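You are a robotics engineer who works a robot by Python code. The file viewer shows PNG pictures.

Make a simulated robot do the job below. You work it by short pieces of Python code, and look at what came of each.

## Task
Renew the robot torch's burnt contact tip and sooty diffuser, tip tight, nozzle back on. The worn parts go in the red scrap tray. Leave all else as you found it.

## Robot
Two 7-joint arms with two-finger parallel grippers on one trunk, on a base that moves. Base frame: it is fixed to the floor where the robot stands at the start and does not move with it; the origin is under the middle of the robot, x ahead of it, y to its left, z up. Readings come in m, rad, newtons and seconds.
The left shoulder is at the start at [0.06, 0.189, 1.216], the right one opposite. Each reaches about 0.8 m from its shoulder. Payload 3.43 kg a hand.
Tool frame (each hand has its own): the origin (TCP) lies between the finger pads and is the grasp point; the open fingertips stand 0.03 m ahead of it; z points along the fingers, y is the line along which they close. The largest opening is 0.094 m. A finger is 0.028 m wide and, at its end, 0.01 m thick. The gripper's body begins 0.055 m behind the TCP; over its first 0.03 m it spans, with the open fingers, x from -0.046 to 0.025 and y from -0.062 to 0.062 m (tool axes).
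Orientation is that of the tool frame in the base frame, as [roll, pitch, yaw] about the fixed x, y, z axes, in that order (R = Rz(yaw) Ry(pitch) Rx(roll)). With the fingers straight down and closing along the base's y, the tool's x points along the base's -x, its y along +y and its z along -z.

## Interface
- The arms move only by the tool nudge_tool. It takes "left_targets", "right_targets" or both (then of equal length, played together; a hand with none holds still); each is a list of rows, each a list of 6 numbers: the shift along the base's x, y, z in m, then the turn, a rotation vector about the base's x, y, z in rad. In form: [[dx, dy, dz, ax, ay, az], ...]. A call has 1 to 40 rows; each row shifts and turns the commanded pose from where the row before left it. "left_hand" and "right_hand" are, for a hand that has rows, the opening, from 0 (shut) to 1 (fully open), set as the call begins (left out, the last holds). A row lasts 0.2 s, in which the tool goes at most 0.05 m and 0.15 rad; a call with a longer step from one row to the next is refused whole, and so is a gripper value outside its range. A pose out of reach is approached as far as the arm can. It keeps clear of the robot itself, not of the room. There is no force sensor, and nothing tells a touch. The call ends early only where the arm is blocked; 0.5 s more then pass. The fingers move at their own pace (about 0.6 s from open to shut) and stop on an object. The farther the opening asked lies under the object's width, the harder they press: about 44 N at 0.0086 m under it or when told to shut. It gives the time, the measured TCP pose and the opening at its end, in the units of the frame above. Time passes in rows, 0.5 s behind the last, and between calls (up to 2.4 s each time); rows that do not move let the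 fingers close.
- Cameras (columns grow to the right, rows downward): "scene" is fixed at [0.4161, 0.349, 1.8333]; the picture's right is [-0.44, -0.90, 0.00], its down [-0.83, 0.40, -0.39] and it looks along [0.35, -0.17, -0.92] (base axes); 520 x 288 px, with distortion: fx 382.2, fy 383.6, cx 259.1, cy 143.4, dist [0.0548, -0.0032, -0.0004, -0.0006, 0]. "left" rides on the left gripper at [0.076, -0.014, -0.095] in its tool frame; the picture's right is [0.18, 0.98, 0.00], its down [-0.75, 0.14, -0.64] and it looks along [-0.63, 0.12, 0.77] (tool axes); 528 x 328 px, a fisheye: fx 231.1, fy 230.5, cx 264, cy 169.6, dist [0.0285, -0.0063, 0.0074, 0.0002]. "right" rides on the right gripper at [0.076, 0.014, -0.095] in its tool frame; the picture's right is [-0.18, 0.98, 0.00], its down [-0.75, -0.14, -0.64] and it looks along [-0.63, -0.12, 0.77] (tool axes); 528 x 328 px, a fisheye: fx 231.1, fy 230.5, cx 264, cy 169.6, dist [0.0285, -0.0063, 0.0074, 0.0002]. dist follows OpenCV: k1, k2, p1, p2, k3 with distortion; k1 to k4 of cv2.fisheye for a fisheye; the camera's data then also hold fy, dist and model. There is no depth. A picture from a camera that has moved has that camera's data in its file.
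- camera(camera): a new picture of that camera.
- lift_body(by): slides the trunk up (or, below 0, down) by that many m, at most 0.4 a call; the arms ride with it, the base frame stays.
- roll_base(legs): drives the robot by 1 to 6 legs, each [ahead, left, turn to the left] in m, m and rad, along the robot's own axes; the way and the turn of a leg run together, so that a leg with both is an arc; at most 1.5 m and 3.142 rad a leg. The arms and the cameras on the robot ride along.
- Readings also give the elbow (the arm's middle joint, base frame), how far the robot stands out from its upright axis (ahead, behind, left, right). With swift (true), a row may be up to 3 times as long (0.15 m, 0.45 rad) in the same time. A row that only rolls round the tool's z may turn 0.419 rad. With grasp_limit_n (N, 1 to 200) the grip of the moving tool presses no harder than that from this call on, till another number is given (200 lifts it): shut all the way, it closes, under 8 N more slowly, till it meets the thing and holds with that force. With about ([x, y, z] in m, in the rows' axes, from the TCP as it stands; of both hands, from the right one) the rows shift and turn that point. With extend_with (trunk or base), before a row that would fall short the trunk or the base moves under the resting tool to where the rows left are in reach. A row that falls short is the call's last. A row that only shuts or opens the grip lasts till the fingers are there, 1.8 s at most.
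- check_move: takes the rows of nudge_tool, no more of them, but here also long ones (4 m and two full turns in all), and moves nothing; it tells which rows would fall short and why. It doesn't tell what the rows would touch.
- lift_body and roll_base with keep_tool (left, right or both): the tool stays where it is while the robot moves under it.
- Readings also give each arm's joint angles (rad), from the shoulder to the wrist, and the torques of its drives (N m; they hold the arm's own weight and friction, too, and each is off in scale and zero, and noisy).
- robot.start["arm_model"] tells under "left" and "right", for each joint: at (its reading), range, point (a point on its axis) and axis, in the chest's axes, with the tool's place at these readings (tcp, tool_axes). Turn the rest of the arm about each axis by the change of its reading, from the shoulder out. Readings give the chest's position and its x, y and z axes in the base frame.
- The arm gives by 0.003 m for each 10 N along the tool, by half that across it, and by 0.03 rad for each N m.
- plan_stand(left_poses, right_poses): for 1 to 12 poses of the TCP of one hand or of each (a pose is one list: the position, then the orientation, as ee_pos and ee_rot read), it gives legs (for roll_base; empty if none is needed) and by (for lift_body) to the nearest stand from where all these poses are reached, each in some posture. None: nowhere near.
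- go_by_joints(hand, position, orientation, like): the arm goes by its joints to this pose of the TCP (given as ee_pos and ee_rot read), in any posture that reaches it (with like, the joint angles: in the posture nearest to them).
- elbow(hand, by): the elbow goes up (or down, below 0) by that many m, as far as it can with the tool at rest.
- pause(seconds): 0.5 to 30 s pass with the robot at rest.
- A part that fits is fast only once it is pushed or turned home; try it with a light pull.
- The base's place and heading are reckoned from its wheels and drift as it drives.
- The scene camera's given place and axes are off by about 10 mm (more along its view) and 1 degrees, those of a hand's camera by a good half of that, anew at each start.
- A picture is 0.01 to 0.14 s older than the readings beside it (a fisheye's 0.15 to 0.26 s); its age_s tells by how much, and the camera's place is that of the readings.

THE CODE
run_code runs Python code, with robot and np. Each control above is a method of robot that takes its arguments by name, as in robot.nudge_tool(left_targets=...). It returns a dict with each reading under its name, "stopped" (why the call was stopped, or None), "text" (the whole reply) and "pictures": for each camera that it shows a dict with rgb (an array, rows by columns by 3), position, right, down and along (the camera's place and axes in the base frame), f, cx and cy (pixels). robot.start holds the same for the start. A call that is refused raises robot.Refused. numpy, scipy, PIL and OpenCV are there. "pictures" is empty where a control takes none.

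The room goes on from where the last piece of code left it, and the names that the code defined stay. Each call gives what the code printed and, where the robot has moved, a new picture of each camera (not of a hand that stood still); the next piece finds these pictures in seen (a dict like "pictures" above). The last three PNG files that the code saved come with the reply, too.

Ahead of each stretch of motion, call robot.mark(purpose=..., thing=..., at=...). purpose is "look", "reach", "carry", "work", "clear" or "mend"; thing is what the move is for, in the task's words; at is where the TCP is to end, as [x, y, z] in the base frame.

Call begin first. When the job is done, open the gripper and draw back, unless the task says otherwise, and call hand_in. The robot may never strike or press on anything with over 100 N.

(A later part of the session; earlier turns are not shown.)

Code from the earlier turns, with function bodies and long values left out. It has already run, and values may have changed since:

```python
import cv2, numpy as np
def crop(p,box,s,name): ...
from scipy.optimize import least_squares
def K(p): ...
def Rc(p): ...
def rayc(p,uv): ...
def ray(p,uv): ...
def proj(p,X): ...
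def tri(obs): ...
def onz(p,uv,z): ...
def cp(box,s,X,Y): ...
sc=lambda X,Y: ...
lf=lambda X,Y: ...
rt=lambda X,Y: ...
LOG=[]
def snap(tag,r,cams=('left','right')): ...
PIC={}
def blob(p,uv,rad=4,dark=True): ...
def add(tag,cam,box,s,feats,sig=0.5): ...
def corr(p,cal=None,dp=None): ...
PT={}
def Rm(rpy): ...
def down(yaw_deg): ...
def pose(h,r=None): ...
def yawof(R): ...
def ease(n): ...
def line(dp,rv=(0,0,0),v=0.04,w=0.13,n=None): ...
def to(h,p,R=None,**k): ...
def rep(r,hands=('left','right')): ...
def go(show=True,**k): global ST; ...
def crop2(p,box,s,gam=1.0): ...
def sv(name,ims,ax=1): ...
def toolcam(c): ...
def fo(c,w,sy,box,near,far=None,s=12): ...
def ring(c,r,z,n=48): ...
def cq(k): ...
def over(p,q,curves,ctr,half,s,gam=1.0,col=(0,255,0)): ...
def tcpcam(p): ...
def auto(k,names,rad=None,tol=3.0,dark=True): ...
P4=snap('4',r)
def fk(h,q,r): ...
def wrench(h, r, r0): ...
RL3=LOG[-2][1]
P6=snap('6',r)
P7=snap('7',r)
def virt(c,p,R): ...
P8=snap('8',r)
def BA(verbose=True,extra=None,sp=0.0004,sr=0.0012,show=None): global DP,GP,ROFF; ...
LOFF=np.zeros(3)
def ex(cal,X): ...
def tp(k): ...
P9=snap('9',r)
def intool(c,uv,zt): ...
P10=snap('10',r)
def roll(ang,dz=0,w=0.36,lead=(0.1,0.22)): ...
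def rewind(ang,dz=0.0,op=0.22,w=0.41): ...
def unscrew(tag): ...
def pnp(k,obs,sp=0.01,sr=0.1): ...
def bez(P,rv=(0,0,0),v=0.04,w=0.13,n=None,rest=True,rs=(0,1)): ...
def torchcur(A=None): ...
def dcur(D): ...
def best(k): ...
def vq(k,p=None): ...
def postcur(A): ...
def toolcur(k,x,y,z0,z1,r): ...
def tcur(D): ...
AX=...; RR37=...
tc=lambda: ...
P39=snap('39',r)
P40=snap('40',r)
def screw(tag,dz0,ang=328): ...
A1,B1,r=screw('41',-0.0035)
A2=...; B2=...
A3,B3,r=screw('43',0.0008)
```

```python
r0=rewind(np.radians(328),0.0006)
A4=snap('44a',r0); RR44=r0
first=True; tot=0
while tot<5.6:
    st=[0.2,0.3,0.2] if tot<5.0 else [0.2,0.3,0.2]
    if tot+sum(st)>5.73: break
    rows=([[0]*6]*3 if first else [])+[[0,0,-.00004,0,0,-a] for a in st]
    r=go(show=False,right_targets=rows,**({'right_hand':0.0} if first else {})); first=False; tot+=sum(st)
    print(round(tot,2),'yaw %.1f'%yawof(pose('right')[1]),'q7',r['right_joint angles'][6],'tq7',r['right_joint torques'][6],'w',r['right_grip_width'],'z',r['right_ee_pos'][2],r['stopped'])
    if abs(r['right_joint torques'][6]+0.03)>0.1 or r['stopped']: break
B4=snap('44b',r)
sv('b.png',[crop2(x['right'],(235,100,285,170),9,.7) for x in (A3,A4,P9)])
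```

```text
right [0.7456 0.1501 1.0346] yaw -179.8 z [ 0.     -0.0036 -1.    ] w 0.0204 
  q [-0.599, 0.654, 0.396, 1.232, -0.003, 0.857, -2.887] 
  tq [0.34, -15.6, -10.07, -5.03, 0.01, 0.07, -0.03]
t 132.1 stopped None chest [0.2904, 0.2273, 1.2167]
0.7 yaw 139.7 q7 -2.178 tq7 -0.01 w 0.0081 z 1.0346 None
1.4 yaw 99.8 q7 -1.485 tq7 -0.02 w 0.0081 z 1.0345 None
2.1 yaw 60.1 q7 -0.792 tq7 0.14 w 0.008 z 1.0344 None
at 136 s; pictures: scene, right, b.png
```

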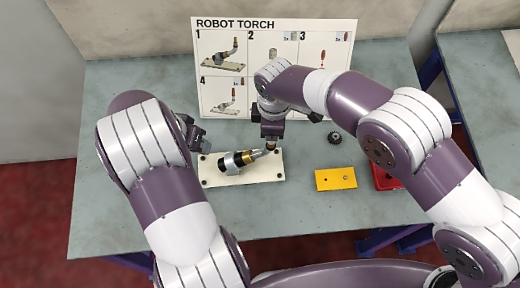

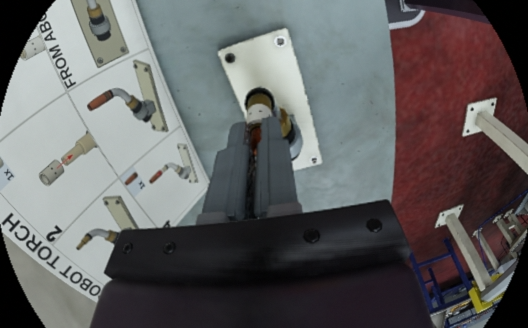

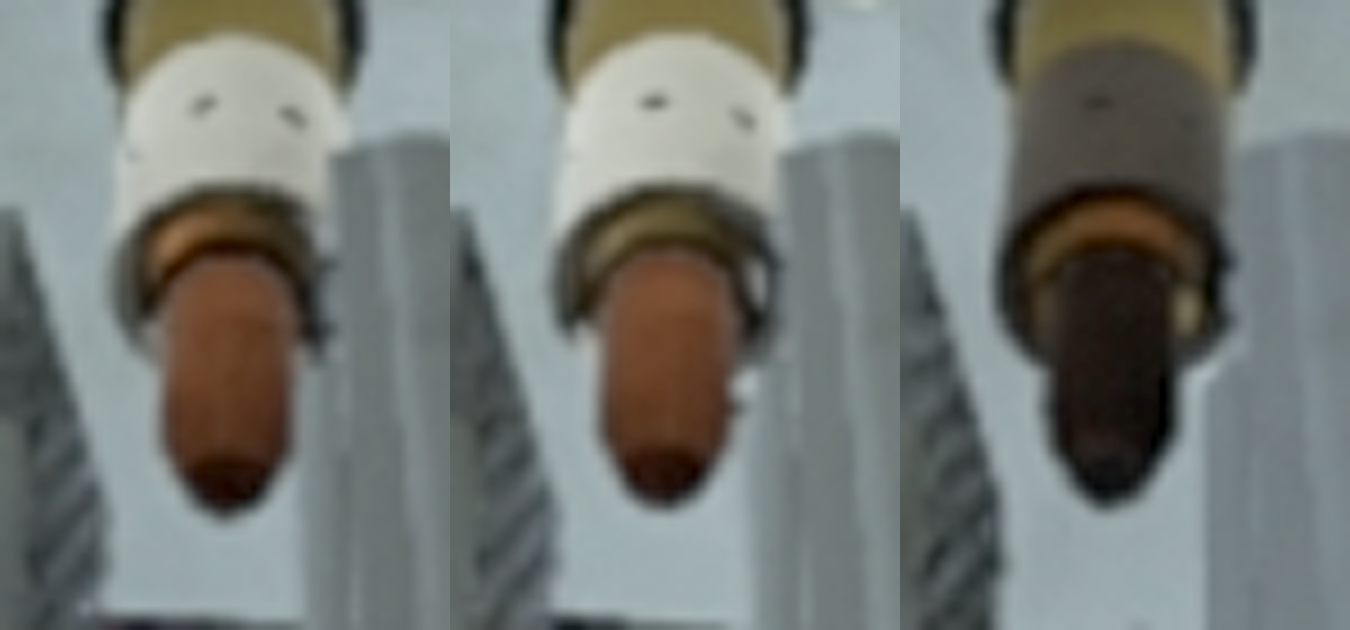

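```python
tq=[]
for i in range(3):
    r=go(show=False,right_targets=[[0,0,0,0,0,-0.12]])
    tq.append(r['right_joint torques'][6])
    print('yaw %.1f'%yawof(pose('right')[1]),'q7',r['right_joint angles'][6],'tq',r['right_joint torques'],'w',r['right_grip_width'],'z',r['right_ee_pos'][2],r['stopped'])
    if tq[-1]>0.7 or r['stopped']: break
B5=snap('45',r)
sv('a.png',[crop2(x['right'],(235,85,285,170),10,.7) for x in (B4,B5)])
sv('b.png',[crop2(x['left'],(69,119,129,189),12,.8) for x in (B4,B5)])
```

```text
yaw 53.1 q7 -0.668 tq [0.38, -16.0, -10.27, -5.04, 0.19, -0.19, 0.07] w 0.008 z 1.0343 None
yaw 46.1 q7 -0.548 tq [0.4, -17.05, -11.48, -5.74, 0.04, -0.09, -0.04] w 0.0079 z 1.0344 None
yaw 39.4 q7 -0.428 tq [0.51, -16.81, -11.62, -5.93, 0.13, 0.0, 0.05] w 0.0084 z 1.0345 None
at 138 s; pictures: scene, right, a.png, b.png
```

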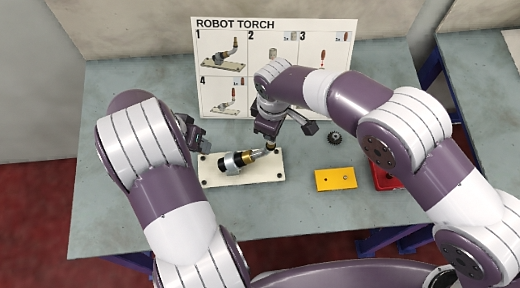

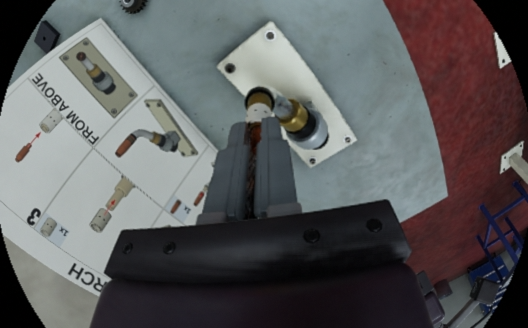

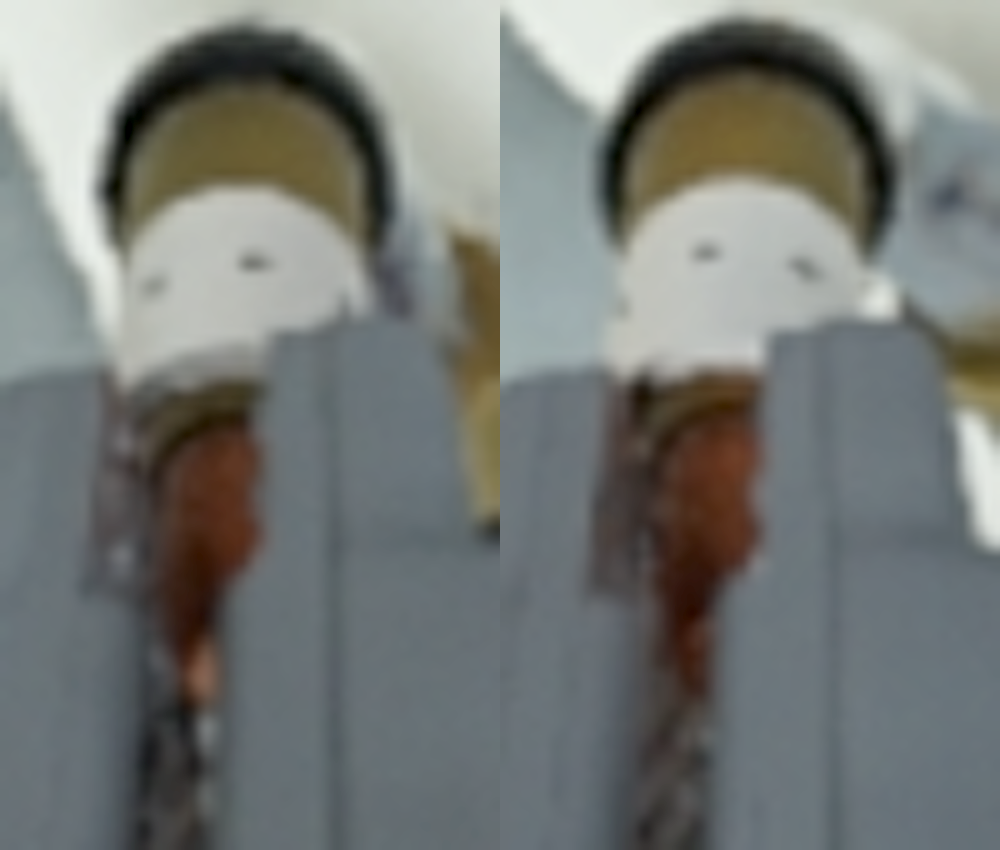

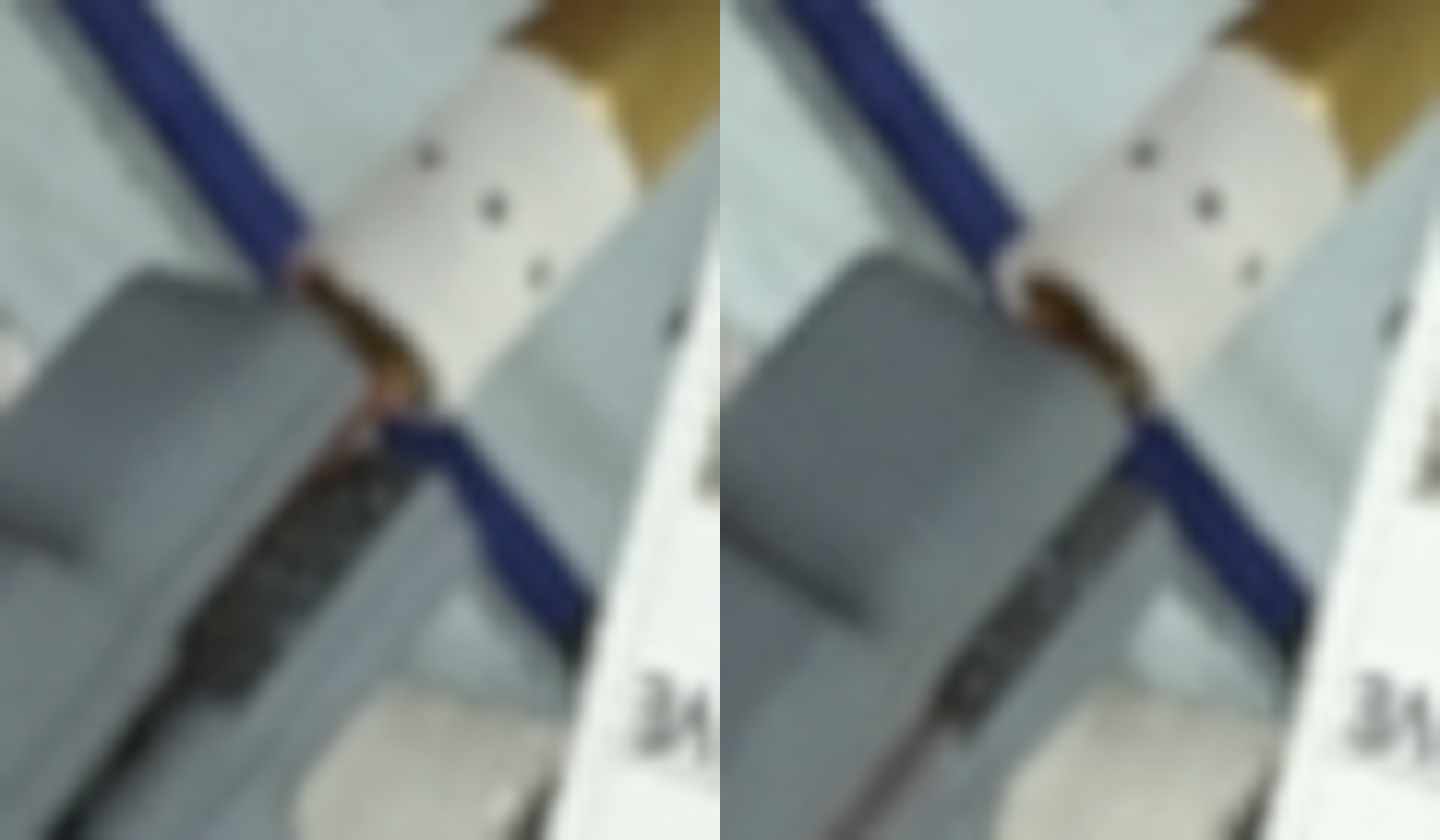

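```python
for i in range(2):
    r=go(show=False,right_targets=[[0,0,0,0,0,-a] for a in (0.2,0.3,0.2)])
    print('yaw %.1f'%yawof(pose('right')[1]),'q7',r['right_joint angles'][6],'tq',r['right_joint torques'],'w',r['right_grip_width'],'z',r['right_ee_pos'][2],r['stopped'],r['t'])
    snap('46%d'%i,r)
    if r['right_joint torques'][6]>0.1: break
print([ (l[1]['t'],l[1]['right_joint torques'][6]) for l in LOG[-24:]])
B6=snap('46',r)
sv('a.png',[crop2(x['right'],(235,85,285,170),10,.7) for x in (B4,B5,B6)])
```

```text
yaw -0.7 q7 0.272 tq [-0.42, -17.31, -10.92, -5.19, 0.66, 0.15, 0.15] w 0.0081 z 1.0347 None 138.7
[(85.9, -0.04), (87.0, -0.03), (88.6, -0.03), (91.0, 0.01), (92.0, -0.02), (93.0, 0.02), (96.2, -0.01), (97.3, 0.03), (101.3, -0.04), (101.9, -0.05), (105.7, -0.01), (110.5, -0.02), (114.5, -0.04), (119.1, -0.04), (123.3, -0.03), (127.9, -0.02), (132.1, -0.03), (134.0, -0.01), (134.9, -0.02), (135.8, 0.14), (136.4, 0.07), (137.2, -0.04), (137.8, 0.05), (138.7, 0.15)]
at 139 s; pictures: scene, right, a.png
```

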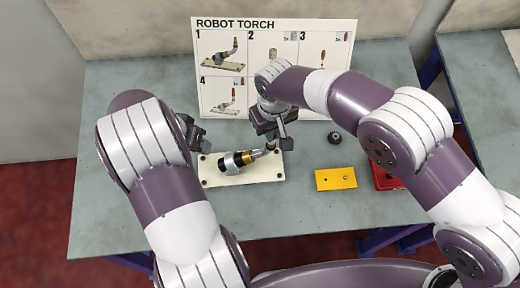

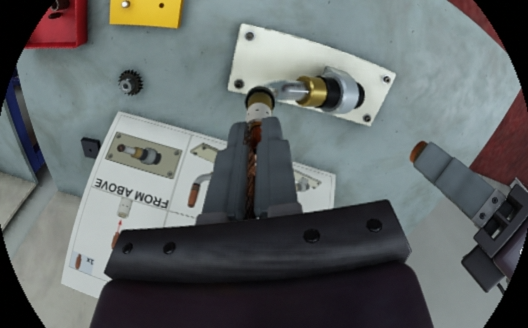

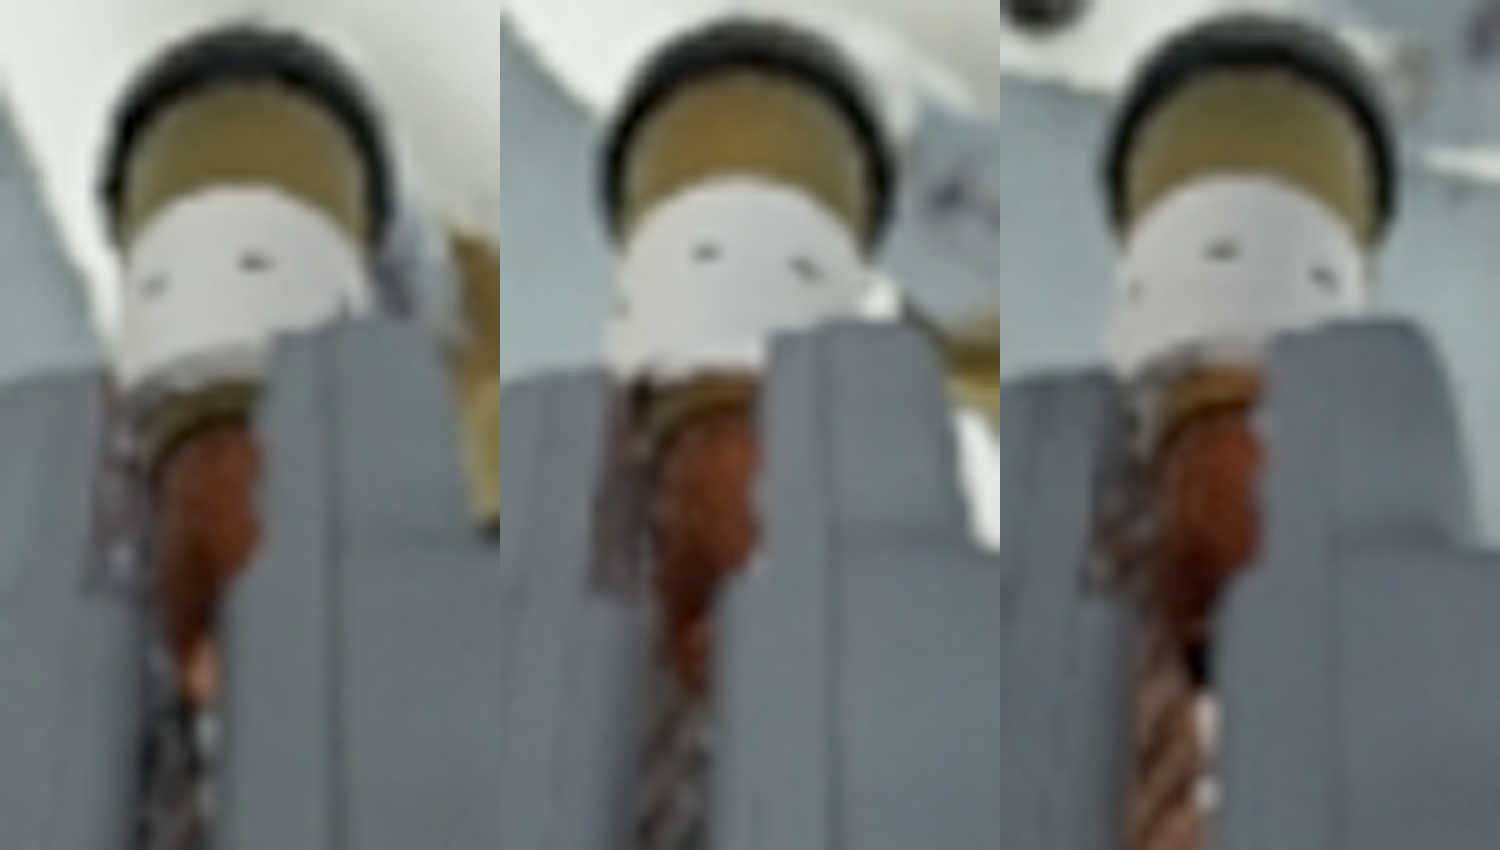

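```python
r=go(show=False,right_targets=[[0,0,0,0,0,-a] for a in (0.2,0.35,0.4,0.4,0.35,0.3,0.2)])
print('yaw %.1f'%yawof(pose('right')[1]),'q7',r['right_joint angles'][6],'tq',r['right_joint torques'],'w',r['right_grip_width'],'z',r['right_ee_pos'][2],r['stopped'],r['t'],wrench('right',r,RR44))
B7=snap('47',r)
sv('a.png',[crop2(x['right'],(235,85,285,170),10,.7) for x in (B4,B6,B7)])
```

```text
yaw -126.8 q7 2.478 tq [0.11, -14.06, -9.6, -4.87, 0.05, -0.14, 0.07] w 0.0081 z 1.035 None 140.9 [ 2.3444  1.3001 -3.0817 -0.2456  0.2659 -0.1016]
at 141 s; pictures: scene, right, a.png
```

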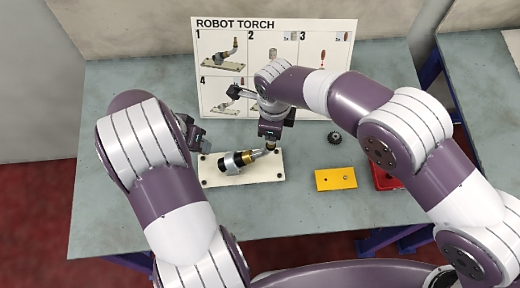

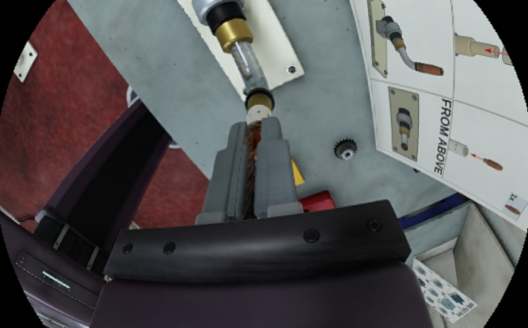

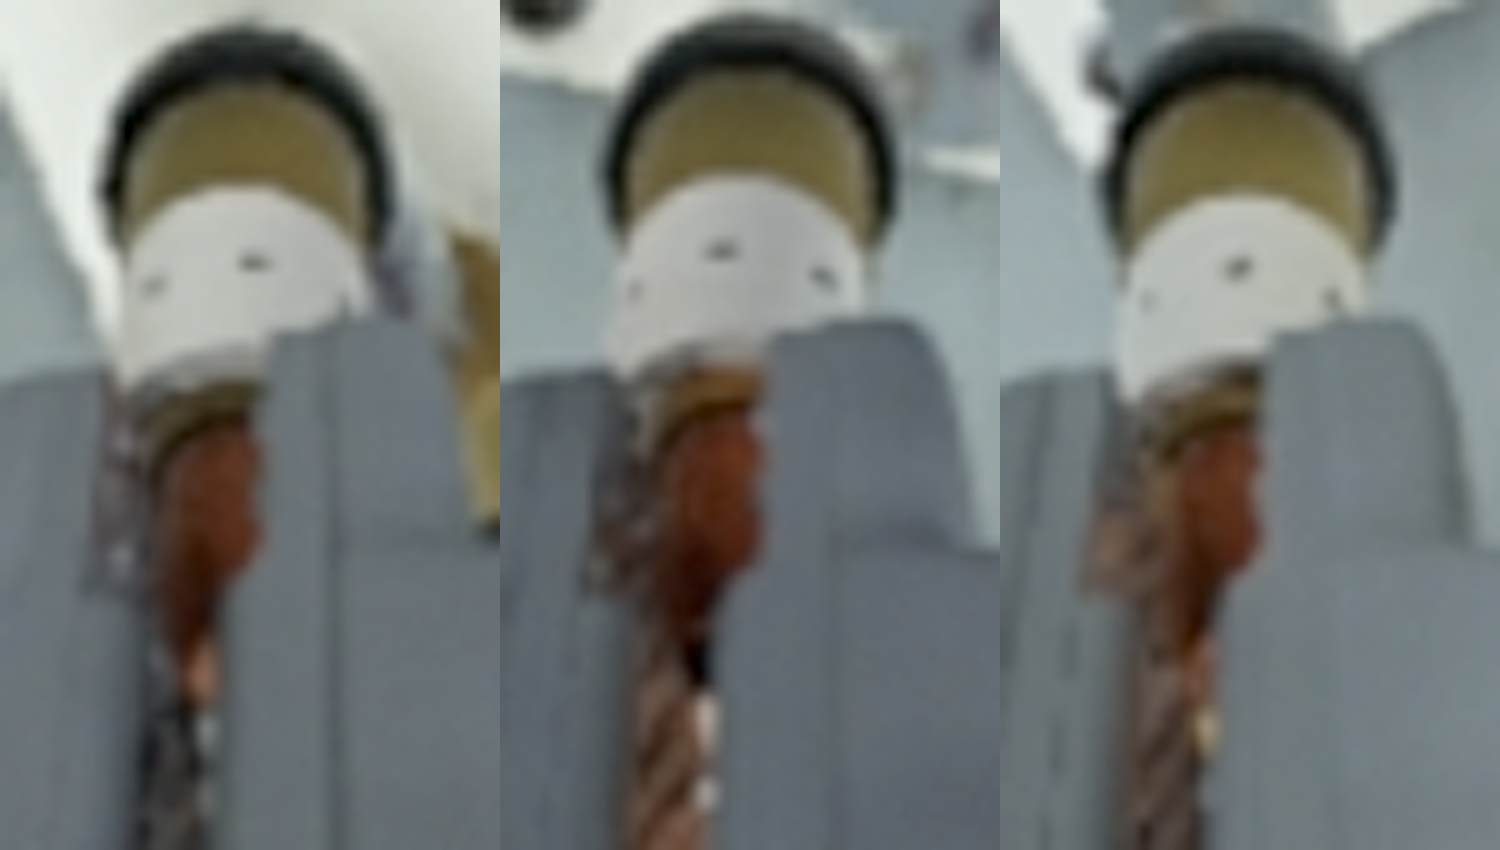

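```python
p,R=best(('47','right'))
tg=np.array([0.60,0.03,1.05]); p1=p+[0,0,.012]
rows=[[0]*6,[0]*6,[0,0,.012,0,0,0]]+bez([p1,p1+[0,0,.05],p1+[-.04,-.035,.05],tg],(down(-20)*R.inv()).as_rotvec(),v=.045,w=.148,rs=(0.0,1.0),rest=False)
print(len(rows),robot.check_move(right_targets=rows)['text']); print(p+np.cumsum(np.array(rows)[:,:3],0))
robot.mark(purpose='clear',thing='new contact tip',at=list(tg))
r=go(right_targets=rows,right_hand=0.35)
P48=snap('48',r)
sv('a.png',[crop2(x['left'],(72,110,132,175),12,.8) for x in (P8,P48)])
print(proj(vq(('48','right')),AX))
```

```text
21 every row is in reach
[[0.7441 0.1497 1.0344]
 [0.7441 0.1497 1.0344]
 [0.7441 0.1497 1.0464]
 [0.744  0.1496 1.0508]
 [0.7432 0.149  1.0578]
 [0.7409 0.147  1.0666]
 [0.7355 0.1423 1.0754]
 [0.7267 0.1349 1.0814]
 [0.716  0.1258 1.084 ]
 [0.7042 0.1159 1.0841]
 [0.692  0.1057 1.0825]
 [0.6796 0.0954 1.0798]
 [0.6673 0.0852 1.0763]
 [0.6554 0.0753 1.0724]
 [0.644  0.0659 1.0682]
 [0.6333 0.0572 1.0641]
 [0.6237 0.0493 1.0602]
 [0.6153 0.0425 1.0567]
 [0.6084 0.0369 1.0537]
 [0.6032 0.0326 1.0514]
 [0.6    0.03   1.05  ]]
right [0.6027 0.0306 1.0503] yaw -20.1 z [-0.0054  0.0026 -1.    ] w 0.0335 
  q [-0.346, 0.113, 0.63, 1.854, 0.002, 0.548, 0.353] 
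  tq [0.18, -9.14, -8.36, -3.99, -0.12, 0.13, 0.01]
t 145.8 stopped None chest [0.289, 0.2268, 1.2175]
[432.4881 187.5265]
at 146 s; pictures: scene, right, a.png
```

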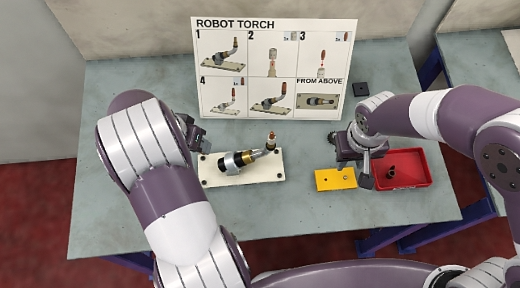

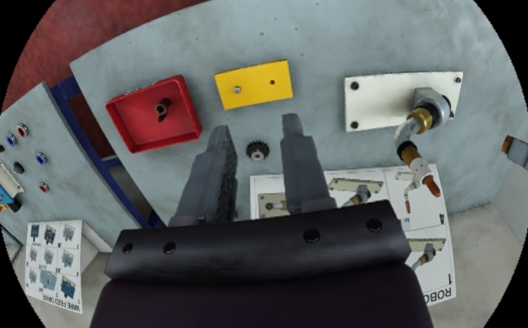

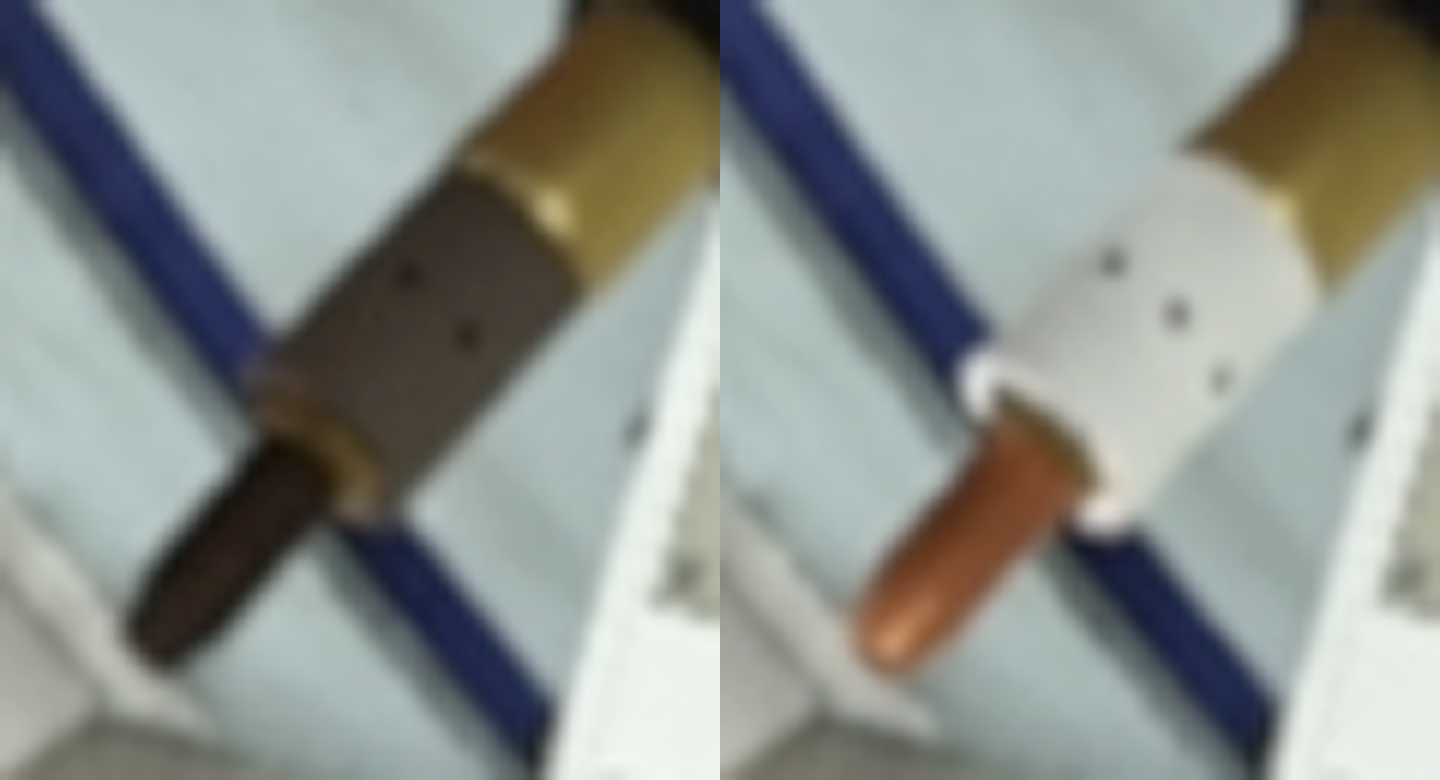

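```python
def bestL(k):
    P=PIC[k]; p,R=tcpcam(P); return (p+P['tcp'])/2,R
p,R=bestL(('48','left'))
ref=np.mean([bestL((t,'left'))[0][:2] for t in ('4','5','6')],0); print(ref,p)
tg=np.r_[ref,1.080]
rv=(down(-39.8)*R.inv()).as_rotvec()
rows=bez([p,p+[-.01,-.03,.06],tg+[.012,.04,.035],tg+[0,0,.02],tg],rv,v=.04,rs=(0,0.8))
print(p+np.cumsum(np.array(rows)[:,:3],0),robot.check_move(left_targets=rows)['text'])
robot.mark(purpose='carry',thing='nozzle',at=list(tg))
r=go(left_targets=rows)
P49=snap('49',r); print(bestL(('49','left'))[0],bestL(('49','left'))[1].as_matrix()[:,2]); RL49=r
sv('a.png',[crop2(x['left'],(230,60,295,150),10,.8) for x in (P7,P49)])
sv('b.png',[crop2(P49['right'],(390,135,480,235),10,.8)])
```

```text
[0.7465 0.1494] [0.7994 0.3196 1.0095]
[[0.7971 0.3127 1.0212]
 [0.7921 0.297  1.04  ]
 [0.7844 0.2727 1.0604]
 [0.775  0.2424 1.0784]
 [0.765  0.2098 1.0912]
 [0.7555 0.179  1.0964]
 [0.7485 0.1559 1.0912]
 [0.7465 0.1494 1.08  ]
 [0.7465 0.1494 1.08  ]] every row is in reach
left [0.7489 0.1454 1.0796] yaw -40.0 z [-0.0031 -0.0021 -1.    ] w 0.0256 
  q [-0.265, 0.456, 0.271, 1.646, 0.005, 0.768, -0.091] 
  tq [0.12, -11.65, -8.06, -3.68, 0.05, 0.05, -0.01]
t 148.7 stopped None chest [0.2876, 0.2268, 1.2181]
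[0.7484 0.146  1.0799] [-0.0006 -0.0025 -1.    ]
at 149 s; pictures: scene, left, a.png, b.png
```

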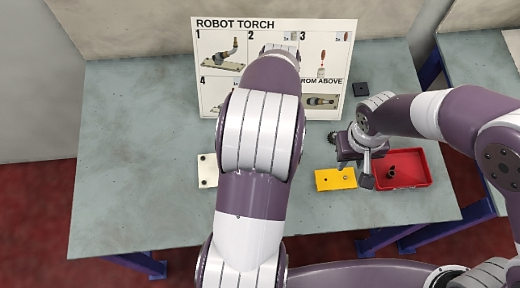

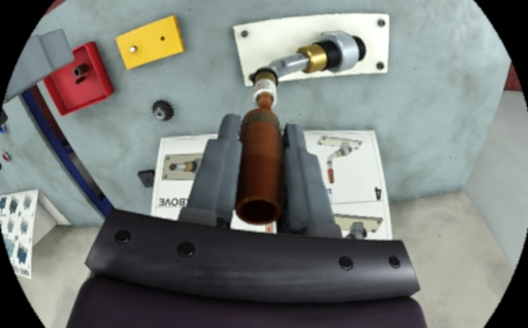

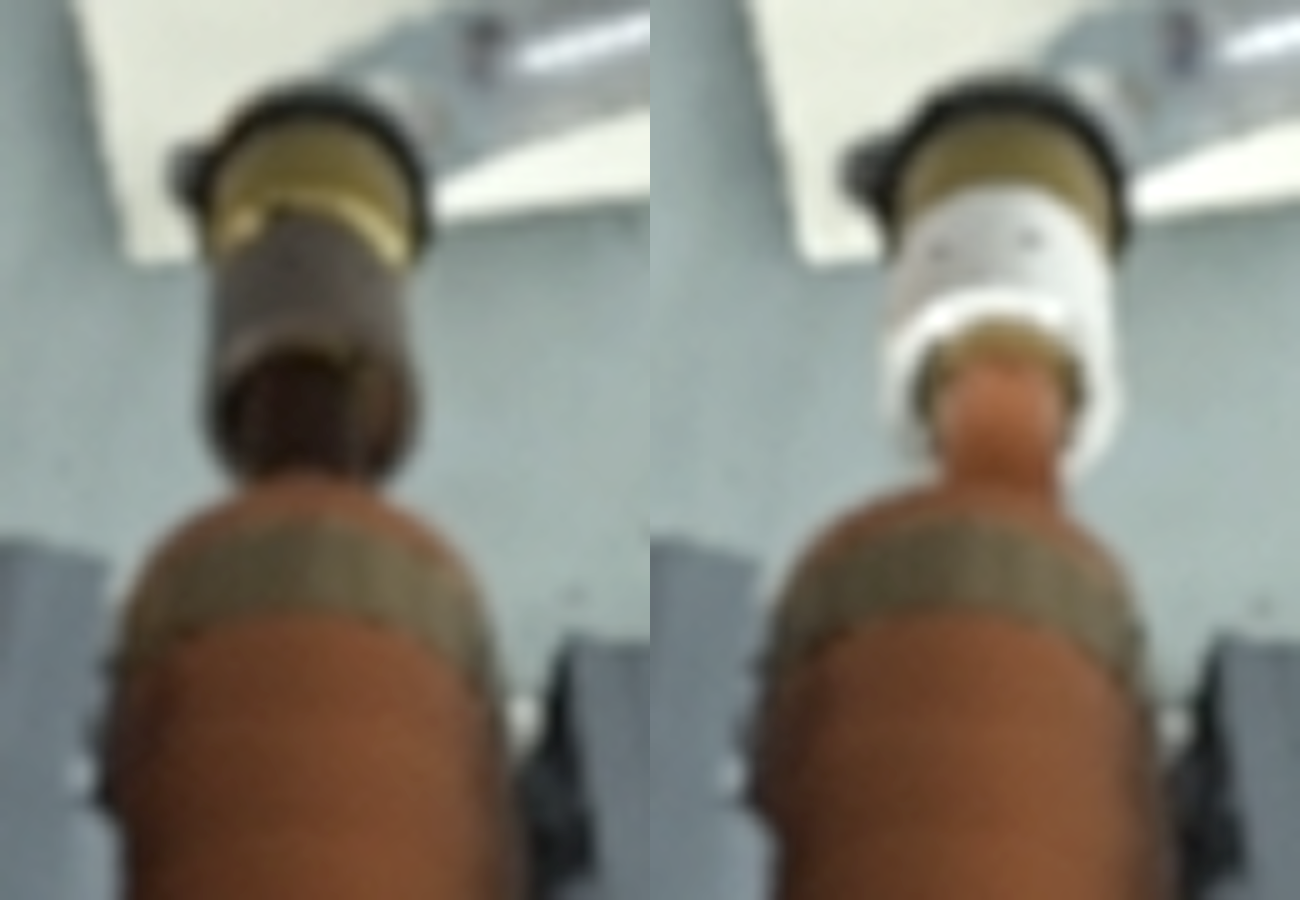

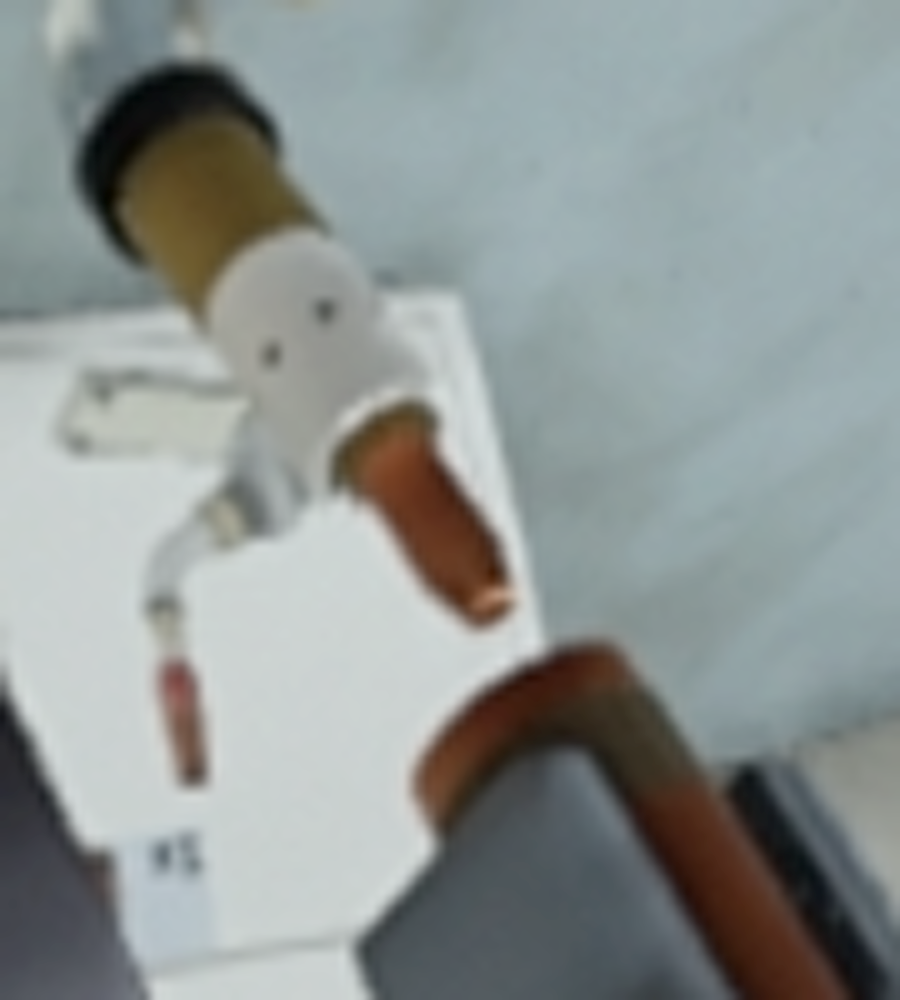

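```python
kk=('49','left'); p,R=bestL(kk)
nz=intool('left',cp((201,72),6,356,834),-(1.0235-0.9942)); print('nozzle mouth in tool',nz)
a=intool('left',cp((230,60),10,352,390),p[2]-0.9995); print('dtop in tool',a,'base offset',R.apply(a-[nz[0],nz[1],0]))
a=intool('left',cp((230,60),10,311,408),bestL(('7','left'))[0][2]-0.9995); print('pic7 dtop in tool',a,bestL(('7','left'))[1].apply(a), bestL(('7','left'))[0])
def truep(k,extra={}):
    q=corr(PIC[k],None,np.r_[LOFF,0,0,0]); ob=dict(extra)
    for n in ('fr','fl','bl','s2'):
        uv=proj(q,PT[n]); dist=np.linalg.norm(PT[n]-q['position']); rd=int(round(0.0075*231/dist+1)) if n!='s2' else 3
        ob[n]=(np.array(blob(PIC[k],uv,rd)),0.25)
    def f(x):
        q=corr(PIC[k],None,x+np.r_[LOFF,0,0,0]); return np.r_[np.concatenate([(proj(q,PT[n])-v[0])/v[1] for n,v in ob.items()]),x[:3]/.0008,x[3:]/.0015]
    s=least_squares(f,np.zeros(6),x_scale=.001,loss='soft_l1',f_scale=2); DP[k]=s.x+np.r_[LOFF,0,0,0]
    return tp(k),s.cost
for k,ex_ in ((('4','left'),{}),(('6','left'),{}),(kk,{'dtop':(np.array(cp((230,60),10,352,390)),.4)})):
    (pp,RR_),c=truep(k,ex_); print(k,pp,RR_.as_matrix()[:,2],'bottom',pp+RR_.apply([0,0,.048]),c)
```

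```text
nozzle mouth in tool [ 0.0008  0.001  -0.0293]
dtop in tool [0.0059 0.0026 0.0804] base offset [-0.0029  0.0042 -0.0804]
pic7 dtop in tool [-0.0022  0.0006  0.0943] [ 0.002  -0.0008 -0.0943] [0.7442 0.1515 1.0938]
('4', 'left') [0.7447 0.1487 0.9935] [ 0.0008  0.0016 -1.    ] bottom [0.7448 0.1488 0.9455] 2.175665786604136
('6', 'left') [0.7443 0.1486 1.0003] [ 0.0043  0.0008 -1.    ] bottom [0.7445 0.1486 0.9523] 4.396628418971149
('49', 'left') [0.7463 0.1446 1.0797] [-0.0034 -0.0029 -1.    ] bottom [0.7462 0.1444 1.0317] 8.30995607880829
at 149 s; pictures: none, as the robot has not moved
```

```python
robot.mark(purpose='carry',thing='nozzle',at=[ref[0],ref[1],1.055])
r=go(left_targets=[[-.0016,.003,-.004,.002,-.003,0],[-.0004,.001,-.010,0,0,0],[0,0,-.010,0,0,0],[0]*6])
P50=snap('50',r); print(bestL(('50','left'))[0]); RL50=r
(pp,RR_),c=truep(('50','left')); print(pp,RR_.as_matrix()[:,2],'bottom',pp+RR_.apply([0,0,.048]),c)
def nozcur(pp,R): return [pp+R.apply(ring([0,0],.0128,z)) for z in (.049,.02)]
AXc=np.array([0.7446,0.1490])
cur=[ring(AXc,.0093,.999),ring(AXc,.0093,.972),ring(AXc,.0128,.945)]+nozcur(pp,RR_)
sv('a.png',[over(P50['left'],cq(('50','left')),cur,np.r_[AXc,0.99],(28,40),12,.8),over(P50['right'],vq(('50','right')),cur,np.r_[AXc,0.99],(36,40),12,.8)])
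```

```text
left [0.7454 0.1501 1.0557] yaw -39.9 z [ 0.0074  0.0011 -1.    ] w 0.0256 
  q [-0.265, 0.473, 0.305, 1.667, -0.01, 0.688, -0.079] 
  tq [0.11, -12.2, -8.15, -3.28, 0.11, 0.01, -0.01]
t 149.7 stopped None chest [0.288, 0.2266, 1.2181]
[0.7454 0.1508 1.0564]
[0.7436 0.1502 1.0592] [ 0.0071  0.0007 -1.    ] bottom [0.744  0.1502 1.0112] 5.195543801940829
box (np.int64(231), np.int64(72)) s 12
box (np.int64(389), np.int64(135)) s 12
at 150 s; pictures: scene, left, a.png
```

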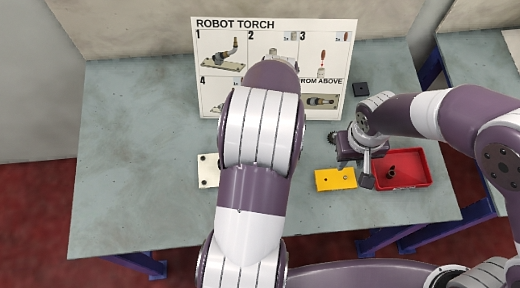

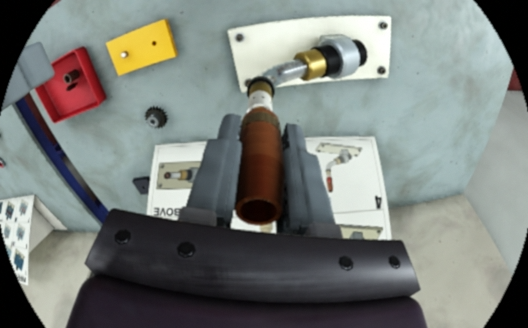

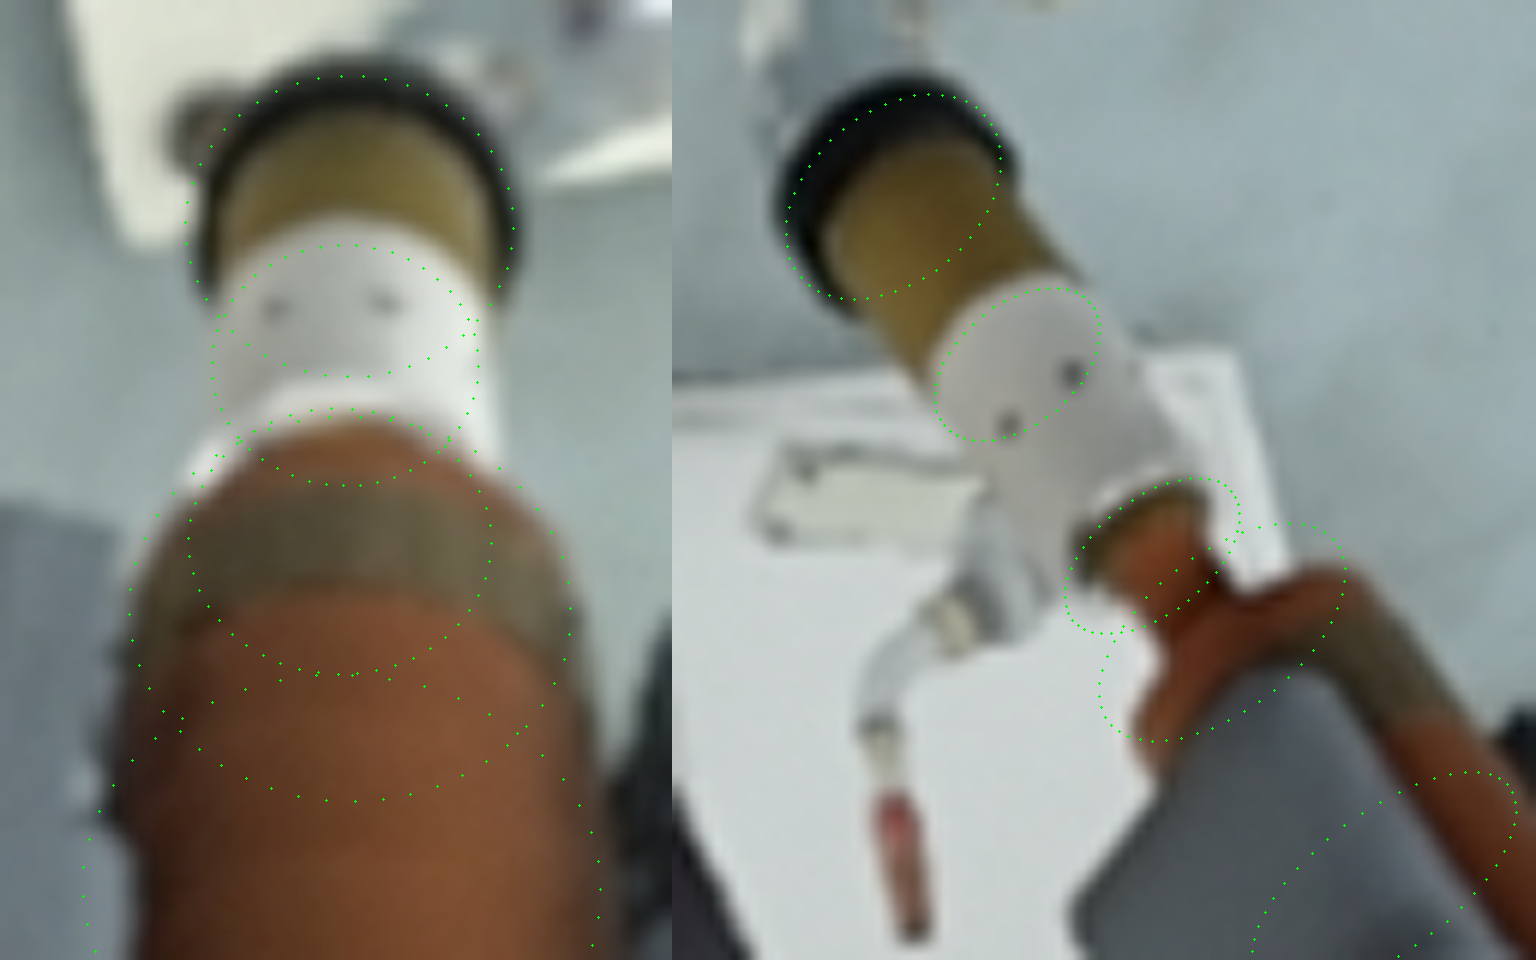

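```python
r=go(left_targets=[[.0004,-.0008,-.003,0,.002,0],[0,0,-.005,0,0,0],[0,0,-.006,0,0,0],[0,0,-.006,0,0,0]])
P51=snap('51',r); print(bestL(('51','left'))[0],wrench('left',r,RL50)); RL51=r
w=wrench('left',r,RL50)
if abs(w[2])<4 and r['left_ee_pos'][2]<1.038:
    robot.mark(purpose='carry',thing='nozzle',at=[ref[0],ref[1],1.0])
    r=go(left_targets=[[0,0,-.008,0,0,0],[0,0,-.010,0,0,0],[0,0,-.010,0,0,0],[0,0,-.006,0,0,0]])
    P52=snap('52',r); print(bestL(('52','left'))[0],wrench('left',r,RL3)); RL52=r
    sv('a.png',[crop2(x['left'],(230,85,295,150),8,.8) for x in (P6,P52,P4)])
    sv('b.png',[crop2(x['right'],(385,130,465,220),9,.8) for x in (P51,P52)])
```

```text
left [0.7457 0.1509 1.0358] yaw -39.9 z [ 0.0074  0.0011 -1.    ] w 0.0256 
  q [-0.265, 0.508, 0.326, 1.658, -0.01, 0.641, -0.08] 
  tq [-0.23, -12.12, -8.16, -3.48, 0.0, 0.08, -0.01]
t 150.8 stopped None chest [0.2878, 0.2266, 1.2181]
[0.7461 0.1511 1.0362] [ 0.4794 -1.2675  0.0133  0.4455  0.0504  0.0035]
left [0.7469 0.1493 1.0041] yaw -40.0 z [ 0.0036 -0.0051 -1.    ] w 0.0256 
  q [-0.262, 0.571, 0.358, 1.635, 0.005, 0.571, -0.099] 
  tq [1.12, -10.63, -6.47, -1.91, -0.27, 0.26, 0.01]
t 152.0 stopped None chest [0.2875, 0.2264, 1.2181]
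[0.7465 0.1493 1.0049] [ 2.1782  2.3756 -3.6136  0.1952  0.1909  0.0396]
at 152 s; pictures: scene, left, a.png, b.png
```

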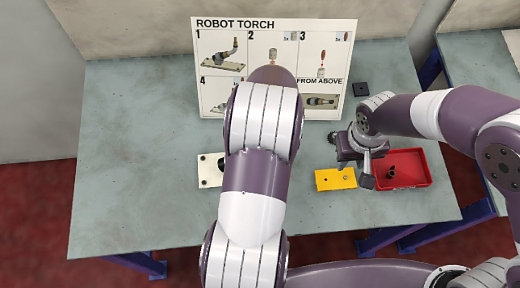

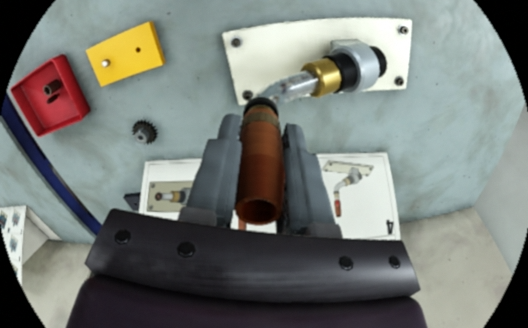

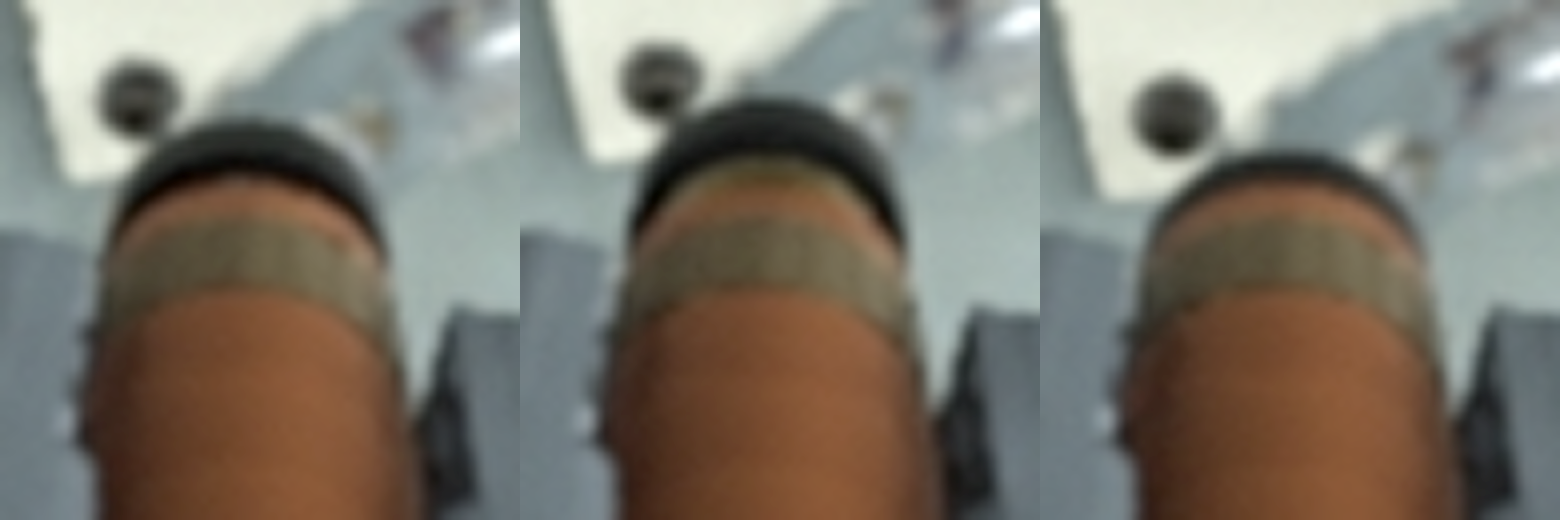

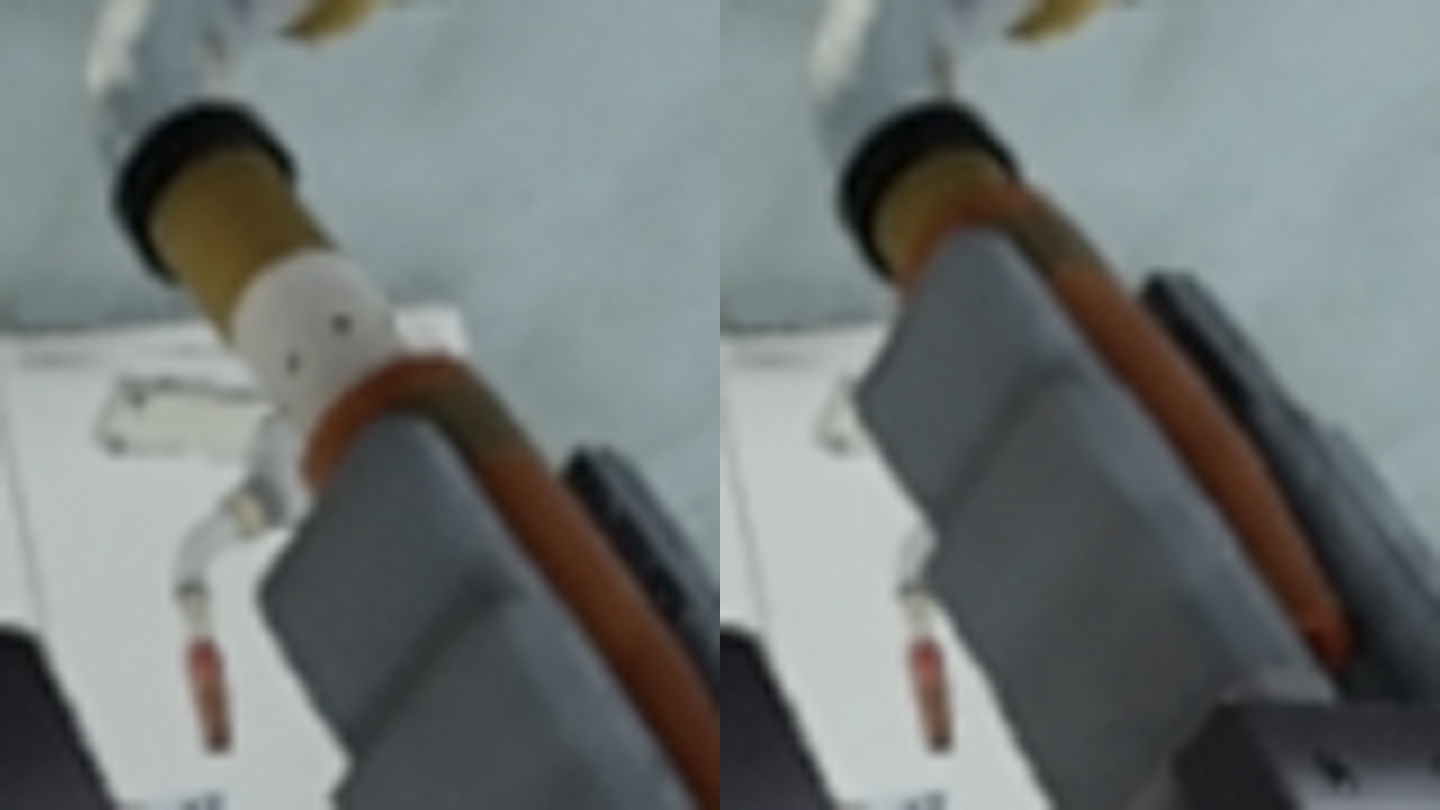

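```python
robot.mark(purpose='work',thing='nozzle',at=[ref[0],ref[1],0.994])
r=go(left_targets=[[0,-.0003,-.005,0,0,0],[0,0,-.005,0,0,0],[0,0,-.004,0,0,0],[0,0,-.003,0,0,0],[0]*6])
P53=snap('53',r); print(bestL(('53','left'))[0],wrench('left',r,RL3)); RL53=r
sv('a.png',[crop2(x['left'],(230,85,295,235),7,.7) for x in (P53,P4)])
sv('b.png',[crop2(x['right'],(385,130,465,220),9,.8) for x in (P52,P53)])
```

```text
left [0.7477 0.1498 0.9935] yaw -40.0 z [ 0.0035 -0.0037 -1.    ] w 0.0256 
  q [-0.262, 0.602, 0.365, 1.616, 0.0, 0.555, -0.094] 
  tq [0.32, -2.93, -1.57, 0.41, -0.01, -0.14, -0.01]
t 153.0 stopped None chest [0.2862, 0.2267, 1.2179]
[0.7471 0.1491 0.994 ] [  3.6771  -0.9625 -22.6014   0.2333   0.4347   0.0207]
at 153 s; pictures: scene, left, a.png, b.png
```

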